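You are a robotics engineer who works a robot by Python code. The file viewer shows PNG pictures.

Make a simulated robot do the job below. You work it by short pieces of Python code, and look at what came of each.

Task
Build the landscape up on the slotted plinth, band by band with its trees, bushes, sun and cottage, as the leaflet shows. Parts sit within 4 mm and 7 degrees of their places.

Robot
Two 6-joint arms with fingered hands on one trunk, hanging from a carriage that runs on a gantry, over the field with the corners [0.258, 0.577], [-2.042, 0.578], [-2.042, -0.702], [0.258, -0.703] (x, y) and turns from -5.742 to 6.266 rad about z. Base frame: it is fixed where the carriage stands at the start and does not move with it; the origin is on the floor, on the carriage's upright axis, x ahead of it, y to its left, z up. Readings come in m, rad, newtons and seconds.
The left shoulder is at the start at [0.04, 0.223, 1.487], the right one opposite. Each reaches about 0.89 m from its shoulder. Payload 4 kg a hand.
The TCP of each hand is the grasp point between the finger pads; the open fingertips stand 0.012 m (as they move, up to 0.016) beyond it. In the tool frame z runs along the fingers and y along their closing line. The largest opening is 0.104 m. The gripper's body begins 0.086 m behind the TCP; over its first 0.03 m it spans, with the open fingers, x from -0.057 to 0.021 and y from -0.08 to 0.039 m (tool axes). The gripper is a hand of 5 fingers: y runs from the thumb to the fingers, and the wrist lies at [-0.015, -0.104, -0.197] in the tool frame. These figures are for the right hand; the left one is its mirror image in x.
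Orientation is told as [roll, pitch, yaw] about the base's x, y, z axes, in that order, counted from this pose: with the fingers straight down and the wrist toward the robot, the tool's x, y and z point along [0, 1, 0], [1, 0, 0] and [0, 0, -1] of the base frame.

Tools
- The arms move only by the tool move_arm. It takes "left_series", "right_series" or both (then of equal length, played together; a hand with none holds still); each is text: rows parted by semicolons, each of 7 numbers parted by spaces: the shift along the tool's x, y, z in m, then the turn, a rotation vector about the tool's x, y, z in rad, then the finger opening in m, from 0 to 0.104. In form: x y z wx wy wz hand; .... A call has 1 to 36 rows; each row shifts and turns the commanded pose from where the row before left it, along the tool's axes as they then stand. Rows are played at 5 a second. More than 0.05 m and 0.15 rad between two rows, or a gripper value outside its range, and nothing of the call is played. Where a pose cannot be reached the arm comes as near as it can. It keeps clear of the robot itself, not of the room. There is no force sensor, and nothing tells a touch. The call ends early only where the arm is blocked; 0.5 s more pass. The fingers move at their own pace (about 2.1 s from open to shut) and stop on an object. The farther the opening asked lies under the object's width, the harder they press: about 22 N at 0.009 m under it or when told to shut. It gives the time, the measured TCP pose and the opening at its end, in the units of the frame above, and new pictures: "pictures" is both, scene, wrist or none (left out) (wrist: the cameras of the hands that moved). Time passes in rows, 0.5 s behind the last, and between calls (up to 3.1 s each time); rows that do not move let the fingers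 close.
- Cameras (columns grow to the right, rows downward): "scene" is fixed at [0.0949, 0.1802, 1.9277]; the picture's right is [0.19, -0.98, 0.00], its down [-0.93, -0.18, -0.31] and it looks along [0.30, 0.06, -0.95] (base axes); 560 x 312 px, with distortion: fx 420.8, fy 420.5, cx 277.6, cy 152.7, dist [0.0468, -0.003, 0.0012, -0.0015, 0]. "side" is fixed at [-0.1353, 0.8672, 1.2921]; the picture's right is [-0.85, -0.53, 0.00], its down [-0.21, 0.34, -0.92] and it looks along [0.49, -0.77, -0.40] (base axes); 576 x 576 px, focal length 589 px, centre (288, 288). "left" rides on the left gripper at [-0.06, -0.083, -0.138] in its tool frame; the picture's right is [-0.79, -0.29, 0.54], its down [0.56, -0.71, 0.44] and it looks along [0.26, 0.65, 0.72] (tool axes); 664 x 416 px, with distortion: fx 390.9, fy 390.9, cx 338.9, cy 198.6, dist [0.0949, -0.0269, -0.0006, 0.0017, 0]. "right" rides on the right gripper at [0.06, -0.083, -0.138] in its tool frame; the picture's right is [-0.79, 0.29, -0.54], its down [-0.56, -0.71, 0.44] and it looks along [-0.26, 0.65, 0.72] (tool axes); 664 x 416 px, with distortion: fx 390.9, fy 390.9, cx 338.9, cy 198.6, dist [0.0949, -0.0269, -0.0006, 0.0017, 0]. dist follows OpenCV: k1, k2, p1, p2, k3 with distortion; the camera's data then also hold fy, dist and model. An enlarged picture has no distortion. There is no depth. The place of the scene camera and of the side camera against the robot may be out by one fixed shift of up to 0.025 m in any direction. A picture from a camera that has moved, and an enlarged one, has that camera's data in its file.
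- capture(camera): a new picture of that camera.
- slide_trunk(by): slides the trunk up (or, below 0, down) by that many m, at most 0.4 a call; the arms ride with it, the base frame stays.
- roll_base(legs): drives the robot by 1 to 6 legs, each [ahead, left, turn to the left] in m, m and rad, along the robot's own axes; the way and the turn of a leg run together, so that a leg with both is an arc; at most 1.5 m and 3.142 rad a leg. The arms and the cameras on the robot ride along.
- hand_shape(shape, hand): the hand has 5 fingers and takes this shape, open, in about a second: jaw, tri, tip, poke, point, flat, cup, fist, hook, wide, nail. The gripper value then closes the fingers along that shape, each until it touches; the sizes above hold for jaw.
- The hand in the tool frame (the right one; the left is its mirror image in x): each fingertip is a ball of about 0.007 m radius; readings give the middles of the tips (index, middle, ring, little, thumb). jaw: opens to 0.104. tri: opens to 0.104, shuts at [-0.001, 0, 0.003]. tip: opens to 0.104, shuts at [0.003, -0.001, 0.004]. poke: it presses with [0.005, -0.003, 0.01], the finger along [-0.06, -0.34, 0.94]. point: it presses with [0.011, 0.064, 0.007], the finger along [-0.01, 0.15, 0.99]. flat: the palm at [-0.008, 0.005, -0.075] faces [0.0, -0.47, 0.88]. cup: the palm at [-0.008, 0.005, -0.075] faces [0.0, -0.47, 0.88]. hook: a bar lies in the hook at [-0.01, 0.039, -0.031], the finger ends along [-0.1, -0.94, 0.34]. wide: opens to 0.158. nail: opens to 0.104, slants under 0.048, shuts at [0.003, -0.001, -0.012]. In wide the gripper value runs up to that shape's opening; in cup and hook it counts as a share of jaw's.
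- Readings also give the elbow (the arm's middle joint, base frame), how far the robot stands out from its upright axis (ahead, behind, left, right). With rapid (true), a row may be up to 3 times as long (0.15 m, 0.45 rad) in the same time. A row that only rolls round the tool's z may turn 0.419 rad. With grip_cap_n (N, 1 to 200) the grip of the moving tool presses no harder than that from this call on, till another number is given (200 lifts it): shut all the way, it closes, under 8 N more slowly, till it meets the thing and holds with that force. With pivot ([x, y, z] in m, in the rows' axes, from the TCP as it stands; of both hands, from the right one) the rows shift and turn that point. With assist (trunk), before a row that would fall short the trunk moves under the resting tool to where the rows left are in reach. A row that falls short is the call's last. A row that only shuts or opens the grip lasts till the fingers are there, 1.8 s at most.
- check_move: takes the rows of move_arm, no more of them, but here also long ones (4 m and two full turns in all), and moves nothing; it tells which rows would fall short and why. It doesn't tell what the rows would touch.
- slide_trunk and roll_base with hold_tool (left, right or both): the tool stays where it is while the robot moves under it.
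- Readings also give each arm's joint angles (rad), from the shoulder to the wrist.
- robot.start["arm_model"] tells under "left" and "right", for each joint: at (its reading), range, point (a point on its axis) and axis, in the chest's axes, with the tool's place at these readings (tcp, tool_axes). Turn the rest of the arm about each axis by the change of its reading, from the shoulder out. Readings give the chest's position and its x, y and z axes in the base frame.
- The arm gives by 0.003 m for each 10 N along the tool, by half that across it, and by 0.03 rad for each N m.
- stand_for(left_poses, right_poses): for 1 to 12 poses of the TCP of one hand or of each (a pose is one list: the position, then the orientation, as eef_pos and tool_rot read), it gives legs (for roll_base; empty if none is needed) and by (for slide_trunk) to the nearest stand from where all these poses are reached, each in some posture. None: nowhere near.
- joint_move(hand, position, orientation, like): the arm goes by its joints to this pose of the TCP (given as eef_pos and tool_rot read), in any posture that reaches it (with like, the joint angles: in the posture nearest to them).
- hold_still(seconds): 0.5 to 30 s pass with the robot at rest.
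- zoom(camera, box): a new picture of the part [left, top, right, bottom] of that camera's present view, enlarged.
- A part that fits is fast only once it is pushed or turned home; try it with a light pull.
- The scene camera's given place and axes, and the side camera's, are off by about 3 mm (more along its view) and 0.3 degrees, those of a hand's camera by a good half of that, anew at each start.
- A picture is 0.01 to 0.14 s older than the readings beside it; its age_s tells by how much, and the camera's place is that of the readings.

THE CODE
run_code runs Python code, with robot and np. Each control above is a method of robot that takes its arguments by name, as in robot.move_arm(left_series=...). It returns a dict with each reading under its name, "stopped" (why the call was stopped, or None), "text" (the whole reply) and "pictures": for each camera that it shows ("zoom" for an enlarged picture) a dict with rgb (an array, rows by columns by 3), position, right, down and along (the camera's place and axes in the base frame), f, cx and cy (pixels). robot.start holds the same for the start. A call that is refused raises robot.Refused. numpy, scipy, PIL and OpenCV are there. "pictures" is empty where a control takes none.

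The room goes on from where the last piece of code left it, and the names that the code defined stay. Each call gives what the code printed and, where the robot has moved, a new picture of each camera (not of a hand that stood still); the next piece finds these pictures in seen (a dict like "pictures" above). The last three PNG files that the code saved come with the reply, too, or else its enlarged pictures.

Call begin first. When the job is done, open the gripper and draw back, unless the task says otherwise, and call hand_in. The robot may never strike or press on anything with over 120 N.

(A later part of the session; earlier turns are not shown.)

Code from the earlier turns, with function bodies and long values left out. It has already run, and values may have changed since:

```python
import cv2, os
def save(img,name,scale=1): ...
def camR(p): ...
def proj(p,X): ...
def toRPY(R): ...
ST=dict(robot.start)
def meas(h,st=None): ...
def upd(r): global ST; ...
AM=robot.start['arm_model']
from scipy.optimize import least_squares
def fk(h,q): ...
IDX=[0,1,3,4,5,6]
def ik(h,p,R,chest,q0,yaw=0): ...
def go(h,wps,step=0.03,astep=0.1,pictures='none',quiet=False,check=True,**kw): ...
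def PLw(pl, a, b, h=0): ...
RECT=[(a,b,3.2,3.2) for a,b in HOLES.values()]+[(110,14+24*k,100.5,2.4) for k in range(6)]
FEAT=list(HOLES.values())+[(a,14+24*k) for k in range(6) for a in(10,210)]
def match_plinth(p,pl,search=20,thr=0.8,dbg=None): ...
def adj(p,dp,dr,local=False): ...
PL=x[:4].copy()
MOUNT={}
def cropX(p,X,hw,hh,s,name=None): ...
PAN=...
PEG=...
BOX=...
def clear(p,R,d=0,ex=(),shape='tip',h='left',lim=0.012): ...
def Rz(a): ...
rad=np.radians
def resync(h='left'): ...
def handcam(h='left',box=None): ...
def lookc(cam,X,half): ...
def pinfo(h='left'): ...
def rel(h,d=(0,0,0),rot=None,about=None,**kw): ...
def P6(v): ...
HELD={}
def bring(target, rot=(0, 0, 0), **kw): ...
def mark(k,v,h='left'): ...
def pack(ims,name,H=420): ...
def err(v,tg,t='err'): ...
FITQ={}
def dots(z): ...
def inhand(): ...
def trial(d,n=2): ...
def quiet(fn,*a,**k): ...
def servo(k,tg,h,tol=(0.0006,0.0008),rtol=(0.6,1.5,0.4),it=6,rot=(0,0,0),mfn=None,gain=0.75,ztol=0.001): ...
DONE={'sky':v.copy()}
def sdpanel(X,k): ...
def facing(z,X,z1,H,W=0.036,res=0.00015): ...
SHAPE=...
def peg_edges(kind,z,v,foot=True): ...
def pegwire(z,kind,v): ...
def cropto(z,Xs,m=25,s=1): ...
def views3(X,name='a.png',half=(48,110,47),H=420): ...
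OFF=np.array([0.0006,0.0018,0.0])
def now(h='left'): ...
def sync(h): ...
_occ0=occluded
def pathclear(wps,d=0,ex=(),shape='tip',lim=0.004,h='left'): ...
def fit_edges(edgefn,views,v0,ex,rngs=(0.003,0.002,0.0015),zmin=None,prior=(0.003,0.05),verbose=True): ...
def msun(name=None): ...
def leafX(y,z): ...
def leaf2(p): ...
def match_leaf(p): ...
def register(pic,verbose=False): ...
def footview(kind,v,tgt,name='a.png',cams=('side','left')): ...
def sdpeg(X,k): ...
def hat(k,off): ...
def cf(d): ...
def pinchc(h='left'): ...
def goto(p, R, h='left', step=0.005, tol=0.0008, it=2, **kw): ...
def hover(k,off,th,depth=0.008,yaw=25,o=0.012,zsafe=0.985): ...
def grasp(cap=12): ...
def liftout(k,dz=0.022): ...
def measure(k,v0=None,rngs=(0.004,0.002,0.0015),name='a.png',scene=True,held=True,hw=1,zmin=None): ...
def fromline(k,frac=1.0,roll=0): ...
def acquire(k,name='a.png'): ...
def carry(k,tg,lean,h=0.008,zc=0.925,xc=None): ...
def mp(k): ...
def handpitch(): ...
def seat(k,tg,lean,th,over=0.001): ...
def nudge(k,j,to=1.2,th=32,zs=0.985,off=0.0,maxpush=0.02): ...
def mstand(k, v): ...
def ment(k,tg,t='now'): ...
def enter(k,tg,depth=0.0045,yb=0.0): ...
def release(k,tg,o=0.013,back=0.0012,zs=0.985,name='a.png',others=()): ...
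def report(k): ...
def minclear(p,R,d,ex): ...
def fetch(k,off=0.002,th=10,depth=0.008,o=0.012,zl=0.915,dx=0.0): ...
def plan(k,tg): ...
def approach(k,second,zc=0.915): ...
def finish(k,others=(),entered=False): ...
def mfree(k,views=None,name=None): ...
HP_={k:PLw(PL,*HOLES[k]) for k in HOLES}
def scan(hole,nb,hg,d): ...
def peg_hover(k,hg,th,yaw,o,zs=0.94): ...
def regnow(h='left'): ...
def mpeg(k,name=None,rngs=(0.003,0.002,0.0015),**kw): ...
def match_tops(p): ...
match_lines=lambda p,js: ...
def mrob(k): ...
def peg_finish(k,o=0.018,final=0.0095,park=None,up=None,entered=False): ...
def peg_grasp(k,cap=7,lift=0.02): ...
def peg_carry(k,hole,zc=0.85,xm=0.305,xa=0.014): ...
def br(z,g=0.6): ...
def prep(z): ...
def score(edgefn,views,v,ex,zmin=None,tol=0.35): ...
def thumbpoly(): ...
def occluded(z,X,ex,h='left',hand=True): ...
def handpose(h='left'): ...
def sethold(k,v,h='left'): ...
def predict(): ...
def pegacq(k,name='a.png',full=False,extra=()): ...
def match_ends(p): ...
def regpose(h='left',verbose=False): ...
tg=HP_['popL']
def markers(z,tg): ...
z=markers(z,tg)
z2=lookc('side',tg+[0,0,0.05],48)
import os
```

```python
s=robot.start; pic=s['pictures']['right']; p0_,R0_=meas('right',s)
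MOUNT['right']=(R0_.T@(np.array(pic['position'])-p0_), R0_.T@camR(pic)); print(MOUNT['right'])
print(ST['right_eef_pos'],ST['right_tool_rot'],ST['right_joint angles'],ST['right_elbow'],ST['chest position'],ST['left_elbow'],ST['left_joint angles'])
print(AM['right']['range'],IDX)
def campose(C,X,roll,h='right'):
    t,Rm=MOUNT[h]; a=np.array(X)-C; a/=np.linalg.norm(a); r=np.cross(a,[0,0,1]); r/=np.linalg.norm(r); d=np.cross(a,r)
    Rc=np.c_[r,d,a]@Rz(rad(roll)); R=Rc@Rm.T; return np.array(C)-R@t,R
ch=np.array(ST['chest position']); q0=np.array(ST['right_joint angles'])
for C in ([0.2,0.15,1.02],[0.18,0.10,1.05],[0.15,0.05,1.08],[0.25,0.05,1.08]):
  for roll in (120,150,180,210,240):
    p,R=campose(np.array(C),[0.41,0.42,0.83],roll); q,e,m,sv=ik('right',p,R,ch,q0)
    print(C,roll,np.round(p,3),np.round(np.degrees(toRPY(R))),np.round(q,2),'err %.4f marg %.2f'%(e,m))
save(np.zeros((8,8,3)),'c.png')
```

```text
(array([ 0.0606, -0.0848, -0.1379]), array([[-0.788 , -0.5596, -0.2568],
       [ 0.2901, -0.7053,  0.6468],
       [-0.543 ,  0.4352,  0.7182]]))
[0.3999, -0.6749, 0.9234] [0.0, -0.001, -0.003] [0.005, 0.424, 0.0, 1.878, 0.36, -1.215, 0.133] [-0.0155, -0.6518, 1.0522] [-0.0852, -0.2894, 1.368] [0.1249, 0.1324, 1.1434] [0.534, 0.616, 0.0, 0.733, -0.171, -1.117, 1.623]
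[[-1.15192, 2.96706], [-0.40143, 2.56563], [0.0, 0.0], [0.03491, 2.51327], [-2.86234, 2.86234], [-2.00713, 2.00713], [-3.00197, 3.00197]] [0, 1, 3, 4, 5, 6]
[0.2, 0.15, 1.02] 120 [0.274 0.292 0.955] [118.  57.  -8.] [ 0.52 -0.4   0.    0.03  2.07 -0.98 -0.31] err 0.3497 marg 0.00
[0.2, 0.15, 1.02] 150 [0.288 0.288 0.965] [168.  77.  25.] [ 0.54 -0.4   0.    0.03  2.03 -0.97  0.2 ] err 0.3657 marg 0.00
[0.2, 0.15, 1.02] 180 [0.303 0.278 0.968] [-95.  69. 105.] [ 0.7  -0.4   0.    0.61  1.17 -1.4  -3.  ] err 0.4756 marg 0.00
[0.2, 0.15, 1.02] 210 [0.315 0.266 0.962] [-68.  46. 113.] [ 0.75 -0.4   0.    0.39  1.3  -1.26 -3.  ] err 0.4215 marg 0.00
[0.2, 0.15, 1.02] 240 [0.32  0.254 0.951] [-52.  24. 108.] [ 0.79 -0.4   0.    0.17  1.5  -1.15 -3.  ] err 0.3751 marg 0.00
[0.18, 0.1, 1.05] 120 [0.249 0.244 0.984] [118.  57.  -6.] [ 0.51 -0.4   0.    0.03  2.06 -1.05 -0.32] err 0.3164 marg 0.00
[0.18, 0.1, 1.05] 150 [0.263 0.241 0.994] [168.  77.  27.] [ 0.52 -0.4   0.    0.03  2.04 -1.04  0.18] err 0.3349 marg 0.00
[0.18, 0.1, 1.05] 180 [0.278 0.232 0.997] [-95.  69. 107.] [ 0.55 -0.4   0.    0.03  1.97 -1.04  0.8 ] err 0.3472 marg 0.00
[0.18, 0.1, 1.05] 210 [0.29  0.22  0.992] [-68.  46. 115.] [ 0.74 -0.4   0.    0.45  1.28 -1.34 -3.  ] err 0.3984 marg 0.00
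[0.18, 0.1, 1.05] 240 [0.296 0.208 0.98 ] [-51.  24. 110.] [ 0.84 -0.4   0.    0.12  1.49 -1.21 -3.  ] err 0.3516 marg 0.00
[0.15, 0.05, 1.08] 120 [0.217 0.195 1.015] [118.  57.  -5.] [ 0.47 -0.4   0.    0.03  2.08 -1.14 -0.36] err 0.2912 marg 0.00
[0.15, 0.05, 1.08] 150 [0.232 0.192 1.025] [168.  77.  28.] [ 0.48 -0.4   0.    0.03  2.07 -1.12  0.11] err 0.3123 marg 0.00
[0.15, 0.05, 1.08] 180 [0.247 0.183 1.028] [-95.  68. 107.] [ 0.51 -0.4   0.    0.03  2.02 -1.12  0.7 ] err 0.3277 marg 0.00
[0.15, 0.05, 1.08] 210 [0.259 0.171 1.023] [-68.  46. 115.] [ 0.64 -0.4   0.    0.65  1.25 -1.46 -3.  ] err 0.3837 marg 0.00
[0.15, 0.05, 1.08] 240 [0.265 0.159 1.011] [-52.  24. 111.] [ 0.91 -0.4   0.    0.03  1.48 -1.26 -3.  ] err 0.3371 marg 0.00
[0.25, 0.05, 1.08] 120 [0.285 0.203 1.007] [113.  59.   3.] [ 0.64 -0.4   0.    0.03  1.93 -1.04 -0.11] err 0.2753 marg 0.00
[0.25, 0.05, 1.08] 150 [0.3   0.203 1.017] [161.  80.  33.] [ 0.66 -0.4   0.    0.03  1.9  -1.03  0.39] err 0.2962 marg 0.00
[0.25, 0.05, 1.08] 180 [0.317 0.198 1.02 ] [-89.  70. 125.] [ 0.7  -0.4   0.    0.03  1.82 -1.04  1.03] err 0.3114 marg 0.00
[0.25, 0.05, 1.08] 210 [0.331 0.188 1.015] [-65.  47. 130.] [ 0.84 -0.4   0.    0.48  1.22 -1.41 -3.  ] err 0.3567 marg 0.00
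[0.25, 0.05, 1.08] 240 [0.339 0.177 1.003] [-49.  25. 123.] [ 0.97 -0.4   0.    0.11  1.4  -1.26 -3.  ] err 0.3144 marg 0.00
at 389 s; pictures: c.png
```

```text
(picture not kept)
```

```python
print(BOX); print({k:np.round(v,3) for k,v in PAN.items()}); print({k:v for k,v in PEG.items()})
res=[]
for C in [(x,y,zz) for x in (0.1,0.2,0.3) for y in (-0.35,-0.28,-0.2,-0.12) for zz in (1.15,1.25)]:
  for roll in (-60,-30,0,30,60):
    p,R=campose(np.array(C),[0.41,0.35,0.83],roll); q,e,m,sv=ik('right',p,R,ch,[0.3,0,0,1.5,1.0,-1,1.0])
    if e<0.002: res.append((C,roll)); print(C,roll,np.round(p,3),np.round(np.degrees(toRPY(R))),np.round(q,2),'marg %.2f'%(m))
save(np.zeros((8,8,3)),'c.png')
```

```text
{'ledge': ((0.4965, 0.008, 0.937), (0.6, 0.469, 0.953)), 'plinth': ((0.3095, 0.266, 0.8), (0.48, 0.4863, 0.8228)), 'rack': ((0.336, 0.007, 0.8), (0.485, 0.25, 0.8228)), 'strip': ((0.2535, 0.006, 0.8), (0.277, 0.465, 0.8186)), 'table': ((0.222, 0, 0.78), (0.6, 1.2, 0.807)), 'cup': ((0.45, 0.505, 0.8), (0.5, 0.56, 0.875)), 'pans': ((0.24, 0.505, 0.8), (0.44, 0.75, 0.825)), 'cottage': ((0.265, 0.455, 0.8), (0.305, 0.495, 0.828)), 'wall': ((0.59, -2, 0), (1, 2, 3))}
{'sky': array([0.468, 0.377, 0.199]), 'L1': array([0.444, 0.327, 0.1  ]), 'L2': array([0.42 , 0.427, 0.1  ]), 'L3': array([0.398, 0.19 , 0.1  ]), 'L4': array([0.374, 0.19 , 0.1  ]), 'L5': array([0.35, 0.19, 0.1 ]), 'R1': array([0.444, 0.427, 0.1  ]), 'R2': array([0.418, 0.327, 0.1  ]), 'R3': array([0.399, 0.066, 0.1  ]), 'R4': array([0.375, 0.067, 0.1  ]), 'R5': array([0.351, 0.067, 0.1  ])}
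{'firA': (0.2648, 0.2378, 0.8075, 'fir'), 'popA': (np.float64(0.40600749021808724), np.float64(0.41598832837730654), 0.8122, 'pop'), 'firB': (0.2648, 0.1542, 0.8075, 'fir'), 'popB': (0.2648, 0.1125, 0.8075, 'pop'), 'popC': (0.2649, 0.0703, 0.8075, 'pop'), 'sun': (0.4548, 0.315, 0.8122, 'sun'), 'bushA': (0.264, 0.403, 0.8075, 'bush'), 'bushB': (0.24, 0.37, 0.8075, 'bush')}
(0.3, -0.35, 1.15) 30 [ 0.303 -0.206  1.054] [67. -9. 43.] [ 0.15 -0.38  0.    1.87  1.02 -1.8   0.01] marg 0.02
at 389 s; pictures: c.png
```

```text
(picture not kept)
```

```python
rng=np.random.default_rng(0); t_,Rm_=MOUNT['right']; Xt=np.array([0.39,0.40,0.83]); out=[]
def camq(q):
    p,R,P=fk('right',q); p=p+ch; C=p+R@t_; c=(Xt-C)@(R@Rm_); return p,R,C,c,P
from scipy.optimize import minimize
for xw in (0.15,0.25,0.35):
  for trial_ in range(8):
    def cost(x):
        q=np.zeros(7); q[IDX]=x; p,R,C,c,P=camq(q); u=c[:2]/max(c[2],0.05)
        d=Xt-C; el=np.degrees(np.arcsin(-d[2]/np.linalg.norm(d)))
        return np.linalg.norm(d)+3*max(0,abs(u[0])-0.4)**2+3*max(0,abs(u[1]+0.15)-0.1)**2+(C[0]-xw)**2*5+0.002*max(0,27-el)**2+(0 if c[2]>0 else 5)
    lo=np.array([-0.5,-0.1,0.3,-2.6,-1.8,-2.8]); hi=np.array([1.8,1.0,2.3,2.6,-0.4,2.8])
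    s_=minimize(cost,rng.uniform(lo,hi),bounds=list(zip(lo,hi)),method='L-BFGS-B'); q=np.zeros(7); q[IDX]=s_.x; p,R,C,c,P=camq(q)
    out.append((s_.fun,xw,q,p,R,C,c))
for o_ in sorted(out,key=lambda o:(o[1],o[0]))[::2]:
    f_,xw,q,p,R,C,c=o_; print('%.3f'%f_,xw,np.round(q,2),'tcp',np.round(p,3),np.round(np.degrees(toRPY(R))),'cam',np.round(C,3),np.round(c[:2]/c[2],2))
save(np.zeros((8,8,3)),'c.png')
```

```text
0.976 0.15 [-0.08 -0.1   0.    2.3   1.65 -1.8   0.51] tcp [ 0.176 -0.28   1.152] [85. -8. 50.] cam [ 0.216 -0.437  1.211] [ 0.35 -0.05]
0.976 0.15 [-0.08 -0.1   0.    2.3   1.65 -1.8   0.51] tcp [ 0.176 -0.28   1.152] [85. -8. 50.] cam [ 0.216 -0.437  1.211] [ 0.35 -0.05]
0.976 0.15 [-0.08 -0.1   0.    2.3   1.65 -1.8   0.51] tcp [ 0.176 -0.28   1.152] [85. -8. 50.] cam [ 0.216 -0.437  1.211] [ 0.35 -0.05]
2.102 0.15 [ 1.21 -0.1   0.    0.3   1.44 -1.77  2.8 ] tcp [ 0.559 -0.233  1.14 ] [-96.  15. 160.] cam [ 0.608 -0.391  1.09 ] [-0.47 -0.26]
0.933 0.25 [-0.01 -0.1   0.    2.25  1.58 -1.8   1.01] tcp [ 0.214 -0.277  1.162] [100.  17.  48.] cam [ 0.276 -0.428  1.221] [ 0.22 -0.25]
0.933 0.25 [-0.01 -0.1   0.    2.25  1.58 -1.8   1.01] tcp [ 0.214 -0.277  1.162] [100.  17.  48.] cam [ 0.276 -0.428  1.221] [ 0.22 -0.25]
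5.933 0.25 [ 0.1  -0.1   0.    1.77 -2.43 -1.58 -2.75] tcp [ 0.281 -0.579  1.308] [ 148.    3. -141.] cam [ 0.272 -0.427  1.226] [0.02 0.01]
5.933 0.25 [ 0.1  -0.1   0.    1.78 -2.43 -1.57 -2.77] tcp [ 0.282 -0.58   1.308] [ 147.    2. -142.] cam [ 0.272 -0.427  1.227] [0.02 0.01]
0.911 0.35 [ 0.21 -0.1   0.    1.95  1.6  -1.8   1.08] tcp [ 0.291 -0.27   1.164] [107.  22.  53.] cam [ 0.367 -0.417  1.213] [ 0.21 -0.25]
0.965 0.35 [ 0.32 -0.1   0.    2.3   1.4  -1.8  -2.53] tcp [ 0.364 -0.285  1.233] [-96.  26. 144.] cam [ 0.375 -0.455  1.203] [-0.42 -0.29]
0.965 0.35 [ 0.32 -0.1   0.    2.3   1.4  -1.8  -2.53] tcp [ 0.364 -0.285  1.233] [-96.  26. 144.] cam [ 0.375 -0.455  1.203] [-0.42 -0.29]
1.847 0.35 [-0.5  1.   0.   2.3 -2.6 -0.4  0.1] tcp [ 0.277 -0.476  1.248] [167.  32.  30.] cam [ 0.204 -0.622  1.192] [ 0.81 -0.  ]
at 389 s; pictures: c.png
```

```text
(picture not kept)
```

```python
go('left',rel('left',(0,0,0.008),step=0.004),quiet=True,check=False); pinfo()
qR=np.array([0.03,-0.08,0,2.2,1.58,-1.76,1.01]); p,R,C,c,P=camq(qR); print(p,C,c[:2]/c[2])
try:
    r=upd(robot.joint_move(hand='right',position=list(map(float,p)),orientation=list(map(float,toRPY(R))),like=list(map(float,qR))))
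    print(r['text'][:1500])
except robot.Refused as e: print('refused',e)
resync('right'); pinfo()
save(handcam('right'),'a.png')
```

```text
pinch centre [406.2392 446.0609 919.0299] line [ 1.6237 21.804   0.5655] len 21.9 yaw 85.7 elev 1.5
[ 0.234  -0.2789  1.1612] [ 0.2935 -0.4311  1.2177] [ 0.21   -0.2162]
time: 391.9
left_eef_pos: [0.402, 0.4448, 0.9211]
left_tool_rot: [-0.202, -0.044, 1.78]
left_opening: 0.0051
left_shape: tip
left_fingertips: [[-0.0058, 0.009, 0.004], [0.0101, -0.0036, -0.058], [0.0278, -0.0036, -0.0662], [0.0426, -0.0075, -0.0701], [0.0001, -0.012, 0.0024]]
left_joint angles: [0.525, 0.625, 0.0, 0.766, -0.157, -1.141, 1.614]
left_elbow: [0.1237, 0.1336, 1.1406]
right_eef_pos: [0.2339, -0.2785, 1.1603]
right_tool_rot: [1.757, 0.294, 0.828]
right_opening: 0.1036
right_shape: jaw
right_fingertips: [[0.0114, 0.0581, 0.0033], [-0.01, 0.0582, 0.0044], [-0.0311, 0.0589, 0.0005], [-0.0549, 0.0549, -0.0181], [-0.0002, -0.0597, 0.0021]]
right_joint angles: [0.035, -0.084, 0.0, 2.199, 1.578, -1.768, 1.014]
right_elbow: [-0.0033, -0.483, 1.0251]
trunk travel left (down, up): [-0.622, 0.178]
robot x, y, heading: [-0.0873, -0.2914, -0.004]
stands out: [0.556, 0.094, 0.769, 0.283]
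chest position: [-0.0851, -0.2895, 1.368]
chest axes: [[1.0, -0.0025, 0.0001], [0.0025, 1.0, 0.0], [-0.0001, 0.0, 1.0]]
pinch centre [406.6719 445.3097 918.5725] line [ 1.6389 21.8035  0.5408] len 21.9 yaw 85.7 elev 1.4
at 392 s; pictures: scene, right, left, side, a.png
```

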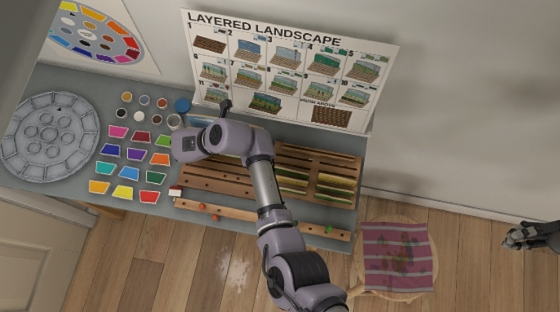

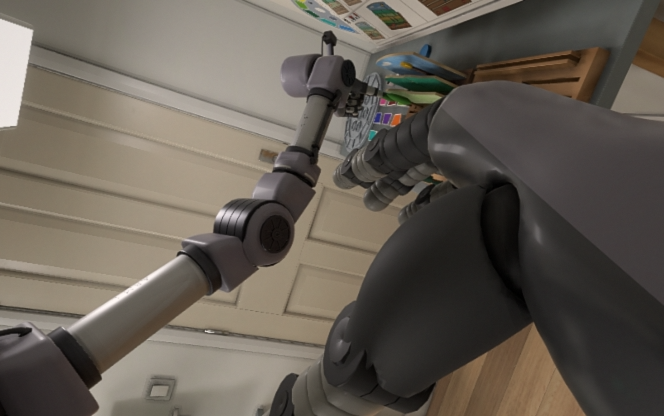

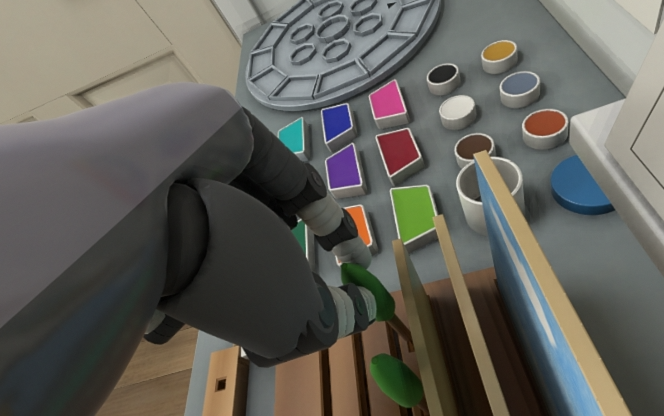

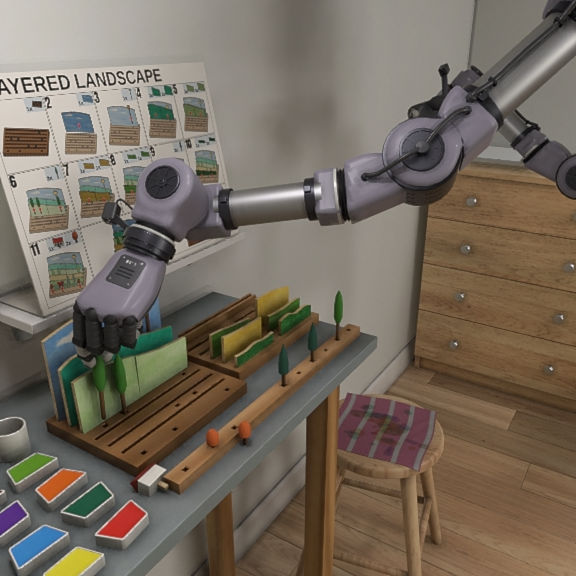

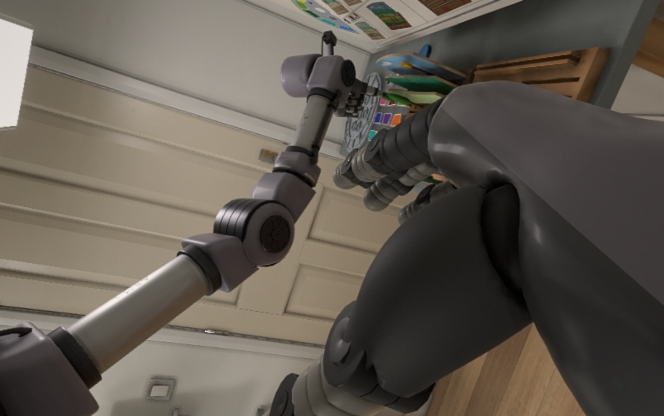

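```python
out=[]
for (u0,v0,du,dv) in ((-0.3,-0.1,0.18,0.25),(0.0,-0.36,0.15,0.03),(0.35,-0.42,0.2,0.02),(-0.45,0.25,0.25,0.15)):
  best=None
  for trial_ in range(14):
    def cost(x):
        q=np.zeros(7); q[IDX]=x; p,R,C,c,P=camq(q); u=c[:2]/max(c[2],0.05)
        d=Xt-C; el=np.degrees(np.arcsin(-d[2]/np.linalg.norm(d)))
        return np.linalg.norm(d)+30*max(0,abs(u[0]-u0)-du)**2+30*max(0,abs(u[1]-v0)-dv)**2+(C[0]-0.24)**2*5+0.002*max(0,27-el)**2+(0 if c[2]>0 else 5)
    lo=np.array([-0.5,-0.09,0.3,-2.6,-1.9,-2.8]); hi=np.array([1.8,1.0,2.3,2.6,-0.4,2.8])
    x0=rng.uniform(lo,hi) if trial_ else qR[IDX]
    s_=minimize(cost,x0,bounds=list(zip(lo,hi)),method='L-BFGS-B'); q=np.zeros(7); q[IDX]=s_.x; p,R,C,c,P=camq(q)
    if best is None or s_.fun<best[0]: best=(s_.fun,q,p,R,C,c)
  f_,q,p,R,C,c=best; out.append(best); print('%.3f'%f_,np.round(q,2),'tcp',np.round(p,3),np.round(np.degrees(toRPY(R))),'cam',np.round(C,3),np.round(c[:2]/c[2],2))
save(np.zeros((8,8,3)),'c.png')
```

```text
0.939 [ 0.01 -0.09  0.    2.3   1.26 -1.9   0.89] tcp [ 0.236 -0.301  1.109] [80. 21. 36.] cam [ 0.27  -0.431  1.218] [-0.12 -0.21]
0.931 [-0.03 -0.09  0.    2.3   1.57 -1.9   1.13] tcp [ 0.192 -0.285  1.154] [100.  24.  52.] cam [ 0.268 -0.424  1.222] [ 0.15 -0.39]
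0.930 [-0.04 -0.09  0.    2.3   1.61 -1.9   1.2 ] tcp [ 0.186 -0.284  1.16 ] [104.  26.  55.] cam [ 0.269 -0.423  1.221] [ 0.17 -0.44]
0.936 [ 0.22 -0.09  0.    2.23  1.34 -1.39 -0.58] tcp [ 0.367 -0.287  1.203] [ 12. -57.  65.] cam [ 0.267 -0.428  1.212] [-0.7  0.4]
at 392 s; pictures: c.png
```

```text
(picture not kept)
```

```python
qR=np.array([0.02,-0.08,0,2.28,1.16,-1.86,0.80]); p,R,C,c,P=camq(qR); print(p,C,c[:2]/c[2])
r=upd(robot.joint_move(hand='right',position=list(map(float,p)),orientation=list(map(float,toRPY(R))),like=list(map(float,qR))))
print(r['stopped'],ST['right_joint angles'],ST['chest position']); resync('right'); pinfo()
z=lookc('right',[0.40,0.43,0.85],55); save(z,'a.png')
```

```text
[ 0.2569 -0.3098  1.0923] [ 0.274  -0.4347  1.2107] [-0.2178 -0.1525]
None [0.023, -0.075, 0.0, 2.278, 1.169, -1.857, 0.801] [-0.0852, -0.2894, 1.368]
pinch centre [406.1719 446.1857 919.0446] line [ 1.6368 21.803   0.567 ] len 21.9 yaw 85.7 elev 1.5
at 393 s; pictures: scene, right, side, a.png
```

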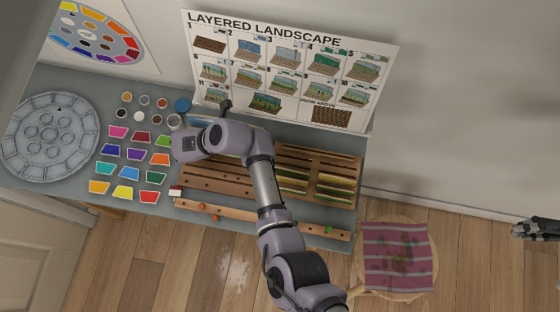

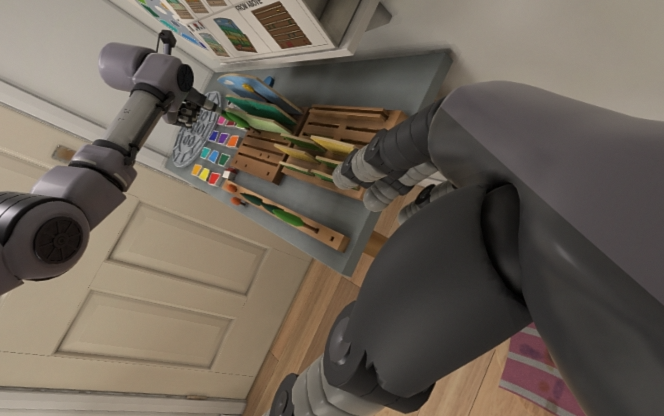

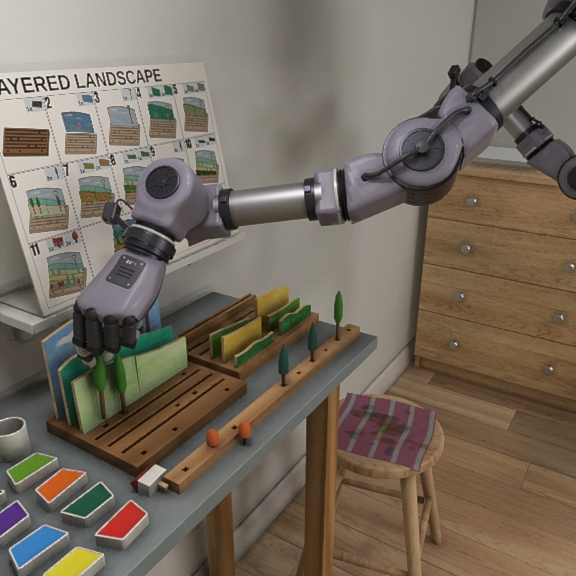

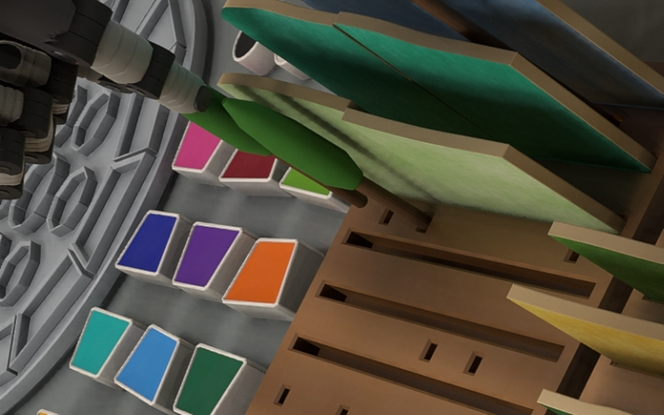

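```python
print(FEAT)
o=match_plinth(z,PL,14,0.6)
for a,b,u,r_ in o: print(a,b,np.round(u,1),np.round(r_,2))
im=z['rgb'].copy()
for a,b,ha,hb in RECT:
    q=proj(z,[PLw(PL,a+i*(ha+1.2),b+j*(hb+1.2)) for i,j in((1,1),(1,-1),(-1,-1),(-1,1))])
    cv2.polylines(im,[np.int32(q*16)],True,(0,255,255),1,cv2.LINE_AA,4)
save(im,'a.png')
```

```text
[(172, 26), (36, 74), (70, 74), (188, 74), (122, 122), (158, 122), (24, 156), (80, 156), (190, 156), (10, 14), (210, 14), (10, 38), (210, 38), (10, 62), (210, 62), (10, 86), (210, 86), (10, 110), (210, 110), (10, 134), (210, 134)]
36 74 [385.8 216.3] [ 0.72  8.66 -3.81]
188 74 [572.7 252.9] [ 0.6   7.18 -3.2 ]
10 86 [346.  235.7] [ 0.92  9.14 -4.66]
210 86 [590.3 288.3] [ 0.84  7.31 -4.01]
10 110 [319.4 288.2] [ 0.93  9.31 -4.82]
10 134 [292.6 341.2] [ 0.94  9.51 -4.87]
at 393 s; pictures: a.png
```

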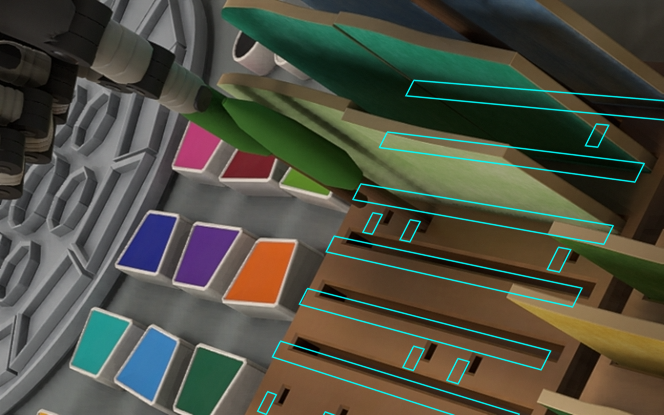

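```python
def regR(z,search=4,thr=0.72,verbose=True):
    o=match_plinth(z,PL,search,thr); X=np.array([PLw(PL,a,b) for a,b,_,_ in o]); uv=np.array([u for _,_,u,_ in o])
    if len(o): 
        k=~_occ0(z,X,[],'left',True); X=X[k]; uv=uv[k]
    if len(X)<2: print('no right reg'); z=dict(z); z['reg']=0; return z,np.zeros(6)
    ppm=z['f']/np.linalg.norm(X-z['position'],axis=1)/1000
    e=lambda w:((proj(adj(z,w[:3],w[3:]),X)-uv)/ppm[:,None]).ravel()
    w=np.zeros(6)
    for sg in (3,0.25):
        def f(w):
            r=e(w)/sg; return np.r_[w[:3]/0.002,w[3:]/0.01,np.sign(r)*np.sqrt(np.log1p(r*r))*(4 if sg>1 else 1)]
        w=least_squares(f,w,x_scale=0.001).x
    if verbose: print('regR',len(X),np.round(w*1000,1),'res',np.round(np.median(abs(e(w))),2),np.round(abs(e(w)).max(),2))
    q=adj(z,w[:3],w[3:]); q['reg']=len(X); return q,w
z1,w=regR(z,14,0.8)
p_,R_=now('right'); MOUNT['right']=(R_.T@(z1['position']-p_),R_.T@camR(z1))
z=lookc('right',[0.40,0.43,0.85],55); z1,w=regR(z)
for a,b,u,r_ in match_plinth(z1,PL,3,0.55): print(a,b,np.round(u,1),np.round(r_,2))
k='popB'; v0=predict(); p,R=P6(v0); mid=p+R@[0,0,0.05]
views=[lookc('side',mid,48),z1]
for z_ in views: prep(z_)
vA=fit_edges(lambda z,v:peg_edges('pop',z,v),[lookc('side',[0.406,0.416,0.86],48),z1],DONE['popA'],['popA'],(0.002,0.001,0.001),zmin=PL[2]+0.002,prior=(0.003,0.05)); err(vA,HP_['popM'],'popA')
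v0=np.r_[HP_['popL']+[-0.002,0.001,0.012],rad(3),0,0]
v=fit_edges(lambda z,v:peg_edges('pop',z,v),views,v0,[k],(0.003,0.002,0.001),prior=(0.005,0.08)); err(v,HP_['popL'],'popB')
p,R=P6(v)
pack([cropto(pegwire(br(z_,0.7),'pop',v),[p,p+R@[0,0,0.1]],40,2) for z_ in views],'a.png',420)
```

```text
regR 4 [-0.6  1.5  0.8  2.5  3.2  4.1] res 0.04 0.17
regR 7 [ 0.5  0.6  0.  -0.4 -0.8  0.7] res 0.04 0.27
36 74 [371.2 224.7] [ 0.72 -0.37  0.66]
188 74 [558.2 261.2] [ 0.6  -0.31  0.58]
122 122 [413.4 358.5] [ 0.93 -0.05  0.04]
158 122 [458.1 371.4] [ 0.92 -0.04  0.03]
10 86 [331.5 244. ] [ 0.91 -0.17 -0.07]
210 86 [575.6 296.7] [ 0.84  0.04 -0.21]
10 110 [304.8 296.7] [ 0.92  0.01 -0.03]
210 110 [543.8 360.9] [0.84 0.16 0.28]
10 134 [277.9 349.6] [0.94 0.14 0.03]
edges [73, 78] inliers 97% med 0.07 mm
popA mm [  0.16  -0.38 -10.64] deg [-0.14 -0.2  -1.35]
edges [71, 26] inliers 90% med 0.05 mm
popB mm [-0.35  0.13 10.92] deg [ 2.35 -0.01 -4.54]
at 393 s; pictures: a.png
```

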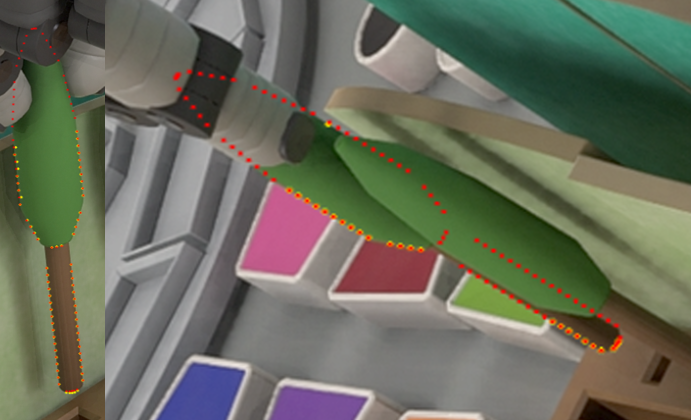

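```python
def viewsSR(X,half=55,hs=48):
    zr=lookc('right',X,half); zr,_=regR(zr,verbose=False); zs=lookc('side',X,hs)
    return [prep(zs),prep(zr)]
def mSR(k,v0=None,held=True,name=None,zmin=None,rngs=(0.003,0.002,0.001),prior=(0.005,0.08)):
    kind=PEG[k][3]; v0=predict() if v0 is None else np.array(v0,float); p,R=P6(v0); Hh=SHAPE[kind][-1][0]/1000
    views=viewsSR(p+R@[0,0,min(Hh/2,0.04)])
    v=fit_edges(lambda z,v:peg_edges(kind,z,v),views,v0,[k],rngs,prior=prior,zmin=zmin,verbose=False); v[5]=v0[5]
    print('   fit',FITQ['n'],'inl %.2f'%FITQ['inl'],'reg',views[1]['reg']); p,R=P6(v)
    if name: pack([cropto(pegwire(br(z_,0.7),kind,v),[p,p+R@[0,0,Hh]],40,2) for z_ in views],name,420)
    if held: mark(k,v)
    return v
v[5]=PL[3]; mark('popB',v); tg=HP_['popL']
v=servo('popB',tg,0.005,mfn=lambda:mSR('popB'),rtol=(0.8,0.8,90),tol=(0.0006,0.0006))
v=servo('popB',tg,0.0016,mfn=lambda:mSR('popB'),rtol=(1.0,1.0,90),tol=(0.0004,0.0004),it=8)
v=mSR('popB',name='a.png'); err(v,tg); pinfo(); print(clear(*now(),0,['popB']))
```

```text
servo mm [ 0.66 -1.5   4.3 ] deg [ 1.5   1.4  -0.02] inl 0.88
  servo mm [0.49 0.49 4.3 ] deg [ 0.85  1.15 -0.  ] inl 0.80
  servo mm [-0.17  0.8   5.17] deg [-0.46 -0.88  0.03] inl 0.90
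  servo mm [0.62 0.24 4.38] deg [-0.71 -0.83 -0.01] inl 0.90
  servo mm [ 1.19 -0.12  4.44] deg [0.03 0.92 0.03] inl 0.88
  servo mm [0.03 0.29 5.5 ] deg [-0.02 -0.13  0.02] inl 0.91
not converged
  servo mm [-0.8   0.23  2.78] deg [1.81 2.3  0.01] inl 0.81
  servo mm [-0.58  0.39 -0.81] deg [1.8  2.1  0.16] inl 0.81
  servo mm [ 1.11 -0.08  1.05] deg [-0.98 -1.32  0.25] inl 0.80
  servo mm [-1.4  -0.48  1.04] deg [-0.79  0.34  0.22] inl 0.77
  servo mm [-0.57 -0.45  1.26] deg [-1.12 -0.08  0.22] inl 0.80
  servo mm [ 0.65 -0.45  0.99] deg [0.25 0.99 0.21] inl 0.86
  servo mm [-0.43 -0.39  1.15] deg [1.11 1.93 0.2 ] inl 0.81
  servo mm [1.25 1.28 1.92] deg [-1.1  -2.22  0.31] inl 0.83
not converged
no right reg
   fit [64, 27] inl 0.80 reg 0
err mm [1.33 1.22 2.11] deg [-1.41 -2.63  0.31]
pinch centre [396.9567 457.9068 913.2501] line [ 1.8149 22.3434 -1.2998] len 22.5 yaw 85.4 elev -3.3
{}
at 403 s; pictures: scene, left, side, a.png
```

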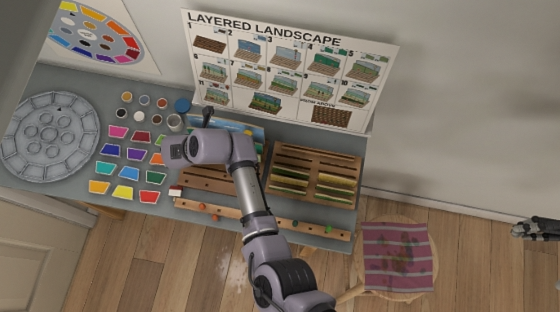

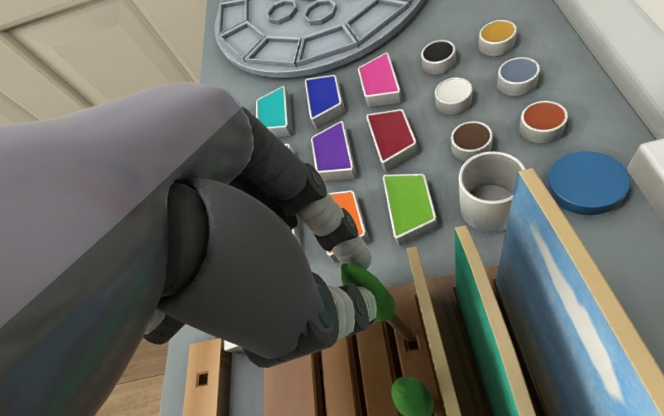

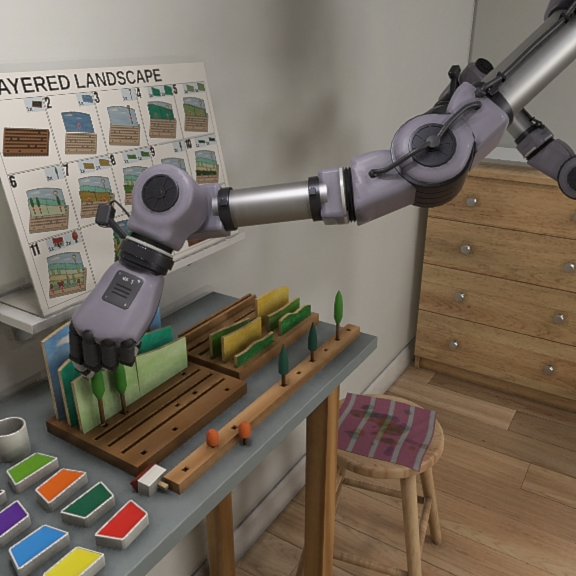

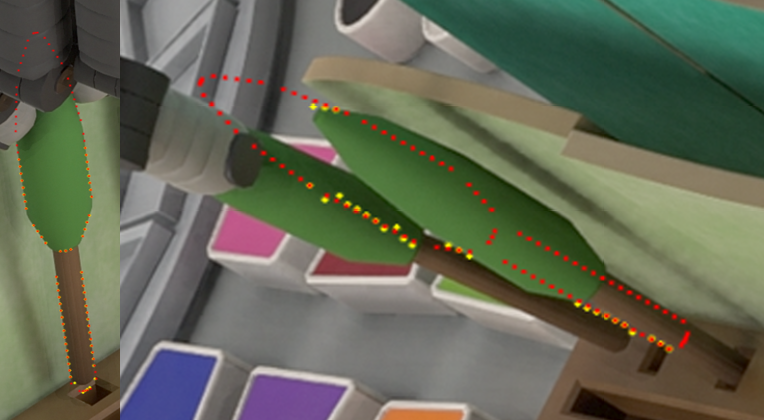

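```python
RC={}
def lookR(X,half=55,verbose=False):
    z=lookc('right',X,half)
    if RC.get('key')==ST['time']:
        z.update(RC['pose']); z['reg']=RC['n']; return z
    zz=lookc('right',[0.385,0.41,0.835],55)
    if 'pose' in RC and RC.get('cmd')==(tuple(np.round(ST['chest position'],2)),): zz.update(RC['pose'])
    z1,w=regR(zz,14,0.8,verbose=verbose)
    z2,w2=regR(z1,3,0.75,verbose=verbose)
    if z2['reg']<3: raise RuntimeError('right view not registered')
    RC.update(key=ST['time'],pose={k_:z2[k_] for k_ in('position','right','down','along')},n=z2['reg'],cmd=(tuple(np.round(ST['chest position'],2)),),w=w)
    z.update(RC['pose']); z['reg']=z2['reg']; return z
def viewsSR(X,half=55,hs=48): return [prep(lookc('side',X,hs)),prep(lookR(X,half))]
z=lookR([0.40,0.43,0.85],verbose=True)
# start from the last good in-hand pose
pc=pinchc(); print(pc)
best=None
views=viewsSR(np.array([0.40,0.45,0.865]))
for dx in (-0.012,-0.009,-0.006,-0.003):
  for dy in (0.002,0.006):
    f0=np.array([tg[0]+dx,tg[1]+dy,pc[2]-0.085]); d=pc-f0; v0=np.r_[f0,-d[1]/d[2],d[0]/d[2],0]
    try: w=fit_edges(lambda z,v:peg_edges('pop',z,v),views,v0,['popB'],(0.003,0.002,0.001),prior=(0.005,0.08),verbose=False)
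    except Exception as e: continue
    g,t=score(lambda z,v:peg_edges('pop',z,v),views,w,['popB']); err(w,tg,str((g,t)))
    s_=np.mean(np.array(g)/t)
    if best is None or s_>best[0]: best=(s_,w)
v=best[1]; fit_edges(lambda z,v:peg_edges('pop',z,v),views,v,['popB'],(0.001,)); p,R=P6(v)
pack([cropto(pegwire(br(z_,0.7),'pop',v),[p,p+R@[0,0,0.1]],40,2) for z_ in views],'a.png',420)
```

```text
regR 4 [ 0.5  0.1 -0.1 -6.1 -7.4 -0.5] res 0.05 0.43
regR 10 [ 0.8  0.6  0.3 -0.5  1.3  0.3] res 0.04 0.36
[0.397  0.4579 0.9133]
([11, 15], [67, 65]) mm [-8.05 -1.41  6.16] deg [-8.98  0.29  0.17]
([58, 10], [66, 64]) mm [-7.31  7.66  7.26] deg [ 0.27 -0.46 -4.05]
([18, 17], [67, 65]) mm [-7.44  1.84  5.94] deg [-5.52 -0.38 -0.11]
([56, 12], [64, 64]) mm [-6.24  6.85  7.03] deg [-0.24 -1.33 -6.83]
([56, 11], [64, 64]) mm [-6.28  6.85  7.24] deg [-0.75 -1.47  5.63]
([57, 12], [64, 63]) mm [-6.2   6.81  7.07] deg [-0.63 -1.32  6.74]
([65, 35], [66, 44]) mm [-0.49  2.53  5.83] deg [-4.65 -5.6   6.35]
([65, 35], [66, 43]) mm [-0.49  2.53  5.79] deg [-3.25 -6.52 -6.78]
edges [65, 43] inliers 93% med 0.10 mm
at 403 s; pictures: a.png
```

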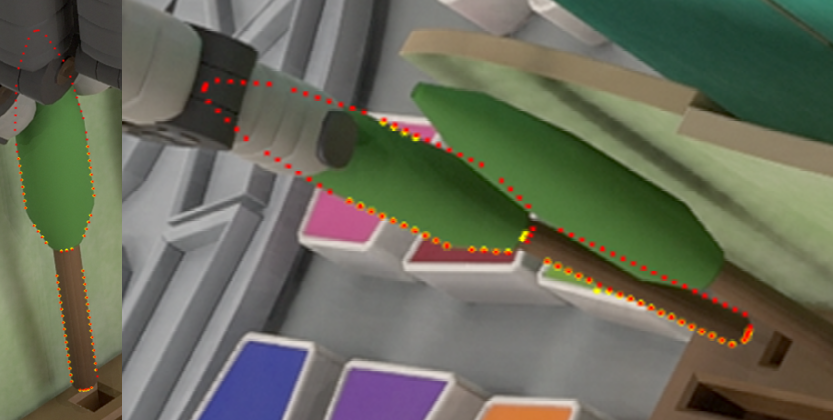

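```python
def norm6(v):
    p,R=P6(v); a=R[:,2]; return np.r_[p,-np.arcsin(a[1]),np.arctan2(a[0],a[2]),0.0]
def mSR(k,v0=None,held=True,name=None,zmin=None,good=(0.8,0.65)):
    kind=PEG[k][3]; v0=norm6(predict() if v0 is None else np.array(v0,float)); p,R=P6(v0); Hh=SHAPE[kind][-1][0]/1000
    views=viewsSR(p+R@[0,0,min(Hh/2,0.04)]); fn=lambda z,v:peg_edges(kind,z,v); best=None
    for i,(dx,dy,t) in enumerate([(0,0,0),(-1.5,1,0),(1.5,-1,0),(0,0,2),(0,0,-2),(-3,2,0),(3,-2,0),(-2,1.5,2),(2,-1.5,-2),(-2,1.5,-2),(2,-1.5,2)]):
        try: w=fit_edges(fn,views,v0+[dx/1000,dy/1000,0,0,rad(t),0],[k],(0.002,0.0012,0.001) if i else (0.0015,0.001,0.001),prior=(0.005,0.08),zmin=zmin,verbose=False)
        except Exception: continue
        w=norm6(w); g,t=score(fn,views,w,[k],zmin); fr=np.array(g)/np.maximum(t,1); s_=fr.mean()
        if best is None or s_>best[0]: best=(s_,w,g,t,fr)
        if (best[4]>good).all(): break
    s_,v,g,t,fr=best; fit_edges(fn,views,v,[k],(0.001,),zmin=zmin,verbose=False); FITQ['inl']=fr.min(); FITQ['n']=(g,t)
    print('   fit',g,t,'reg',views[1]['reg'],np.round(RC['w'][3:]*1000,1)); p,R=P6(v)
    if name: pack([cropto(pegwire(br(z_,0.7),kind,v),[p,p+R@[0,0,Hh]],40,2) for z_ in views],name,420)
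    if held: mark(k,v)
    return v
v=norm6(v); mark('popB',v); err(v,tg); inhand()
go('left',[bring(tg+[0,0,0.006],(0,0,0),n=4,step=0.004),dict(n=1)],quiet=True)
v=mSR('popB',name='a.png'); err(v,tg); inhand(); pinfo()
```

```text
err mm [-0.49  2.53  5.79] deg [-3.98 -6.1  -0.14]
   in hand [12.4 -1.2 88.1] [ 177.99  -10.46 -167.28]
   fit [66, 21] [72, 24] reg 10 [ 0.4  0.6 -0.5]
err mm [ 0.53 -0.43  6.72] deg [-0.26  0.05 -0.14]
   in hand [12.5 -0.8 88.2] [ 177.91  -10.61 -167.44]
pinch centre [407.8637 448.0658 914.6159] line [ 1.7    22.3902  0.0111] len 22.5 yaw 85.7 elev 0.0
at 404 s; pictures: scene, left, side, a.png
```

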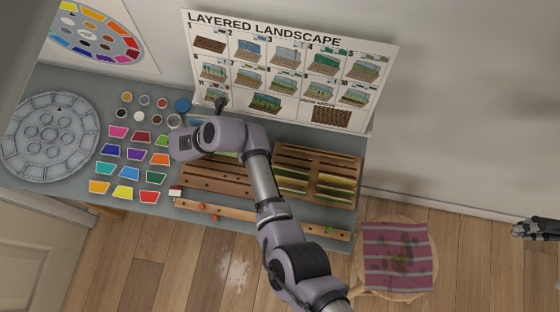

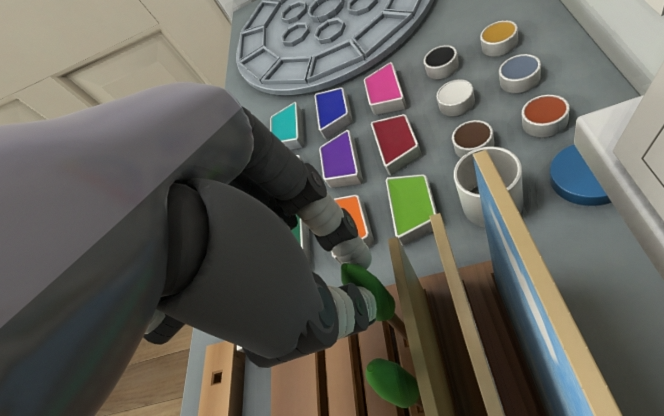

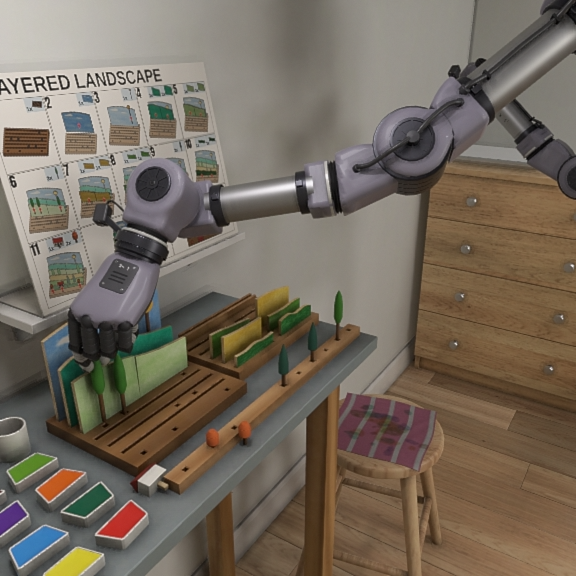

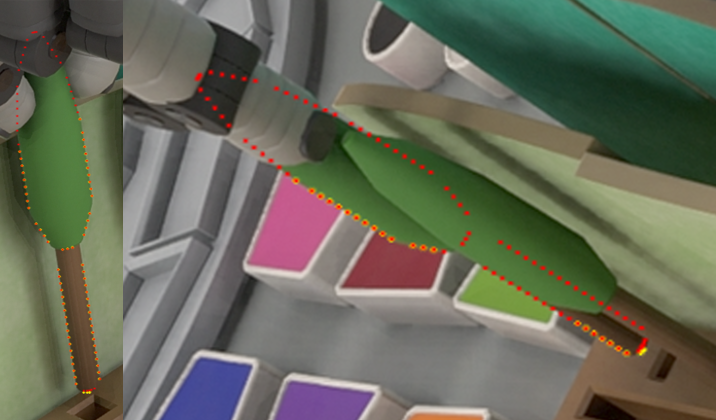

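```python
def tstep(k,tg,h,gain=0.8,name=None,mfn=None,zmin=None):
    v=HELD['v']; e=v[:3]-tg-[0,0,h]; g=np.where(abs(e)<0.0002,0,np.where(abs(e)>0.003,1,gain))
    go('left',[rel('left',-g*e,n=2,step=0.002)],quiet=True,check=False)
    v=mfn() if mfn else mSR(k,name=name,zmin=zmin); err(v,tg); inhand(); return v
v=tstep('popB',tg,0.0015)
for i in range(3):
    if FITQ['inl']<0.6 or max(abs(v[:2]-tg[:2]))<0.0004: break
    v=tstep('popB',tg,0.0015)
v=mSR('popB',name='a.png'); err(v,tg)
```

```text
fit [62, 26] [71, 29] reg 10 [-0.1  0.9 -0.2]
err mm [-0.85 -0.31  2.91] deg [-0.26  0.11 -0.14]
   in hand [12.5 -1.1 88. ] [ 177.95  -10.61 -167.39]
   fit [65, 23] [73, 27] reg 10 [ 0.1  0.7 -0.4]
err mm [ 0.33 -0.29  0.96] deg [-0.3   0.04 -0.14]
   in hand [12.5 -1.  88.3] [ 177.81  -10.61 -167.4 ]
   fit [66, 24] [73, 27] reg 10 [ 0.1  0.7 -0.4]
err mm [ 0.28 -0.26  1.01] deg [-0.32  0.04 -0.14]
at 406 s; pictures: scene, left, side, a.png
```

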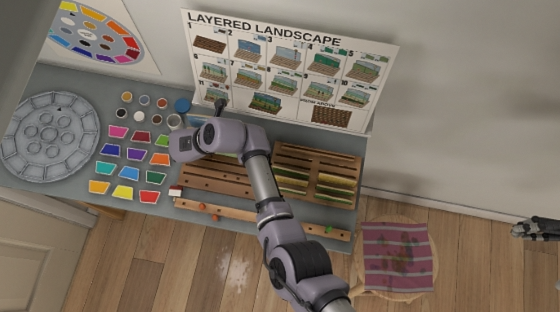

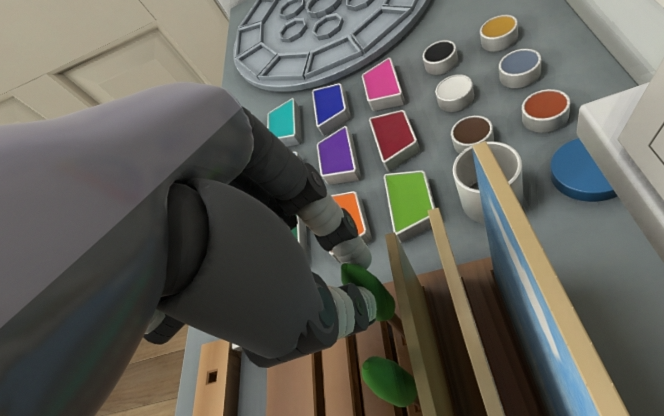

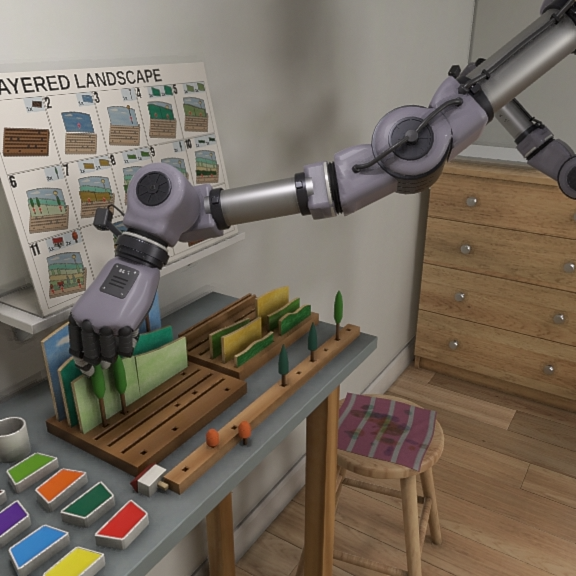

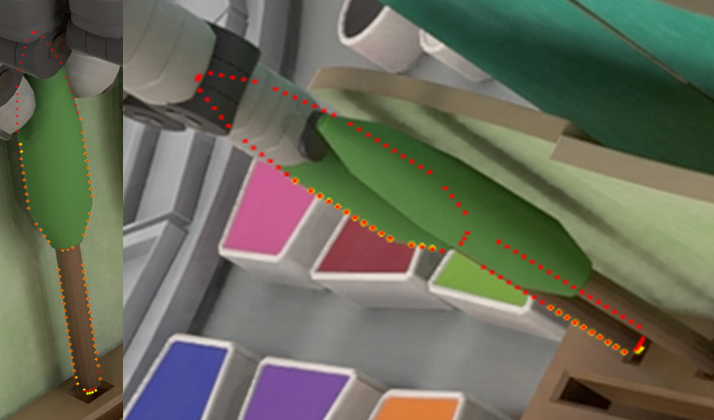

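```python
e=v[:3]-tg
go('left',rel('left',(-0.5*e[0],-0.5*e[1],-(e[2]+0.006)),step=0.0015),quiet=True,check=False)
v=mSR('popB',name='a.png',zmin=PL[2]+0.001); err(v,tg); inhand(); pinfo()
```

```text
fit [55, 27] [57, 27] reg 10 [ 0.1  0.1 -0.1]
err mm [-0.09 -0.36 -6.63] deg [-0.41 -0.55 -0.14]
   in hand [11.6 -1.2 87.9] [ 177.71   -9.92 -167.39]
pinch centre [406.6049 449.3428 901.1095] line [ 1.6852 22.3913  0.0264] len 22.5 yaw 85.7 elev 0.1
at 407 s; pictures: scene, left, side, a.png
```

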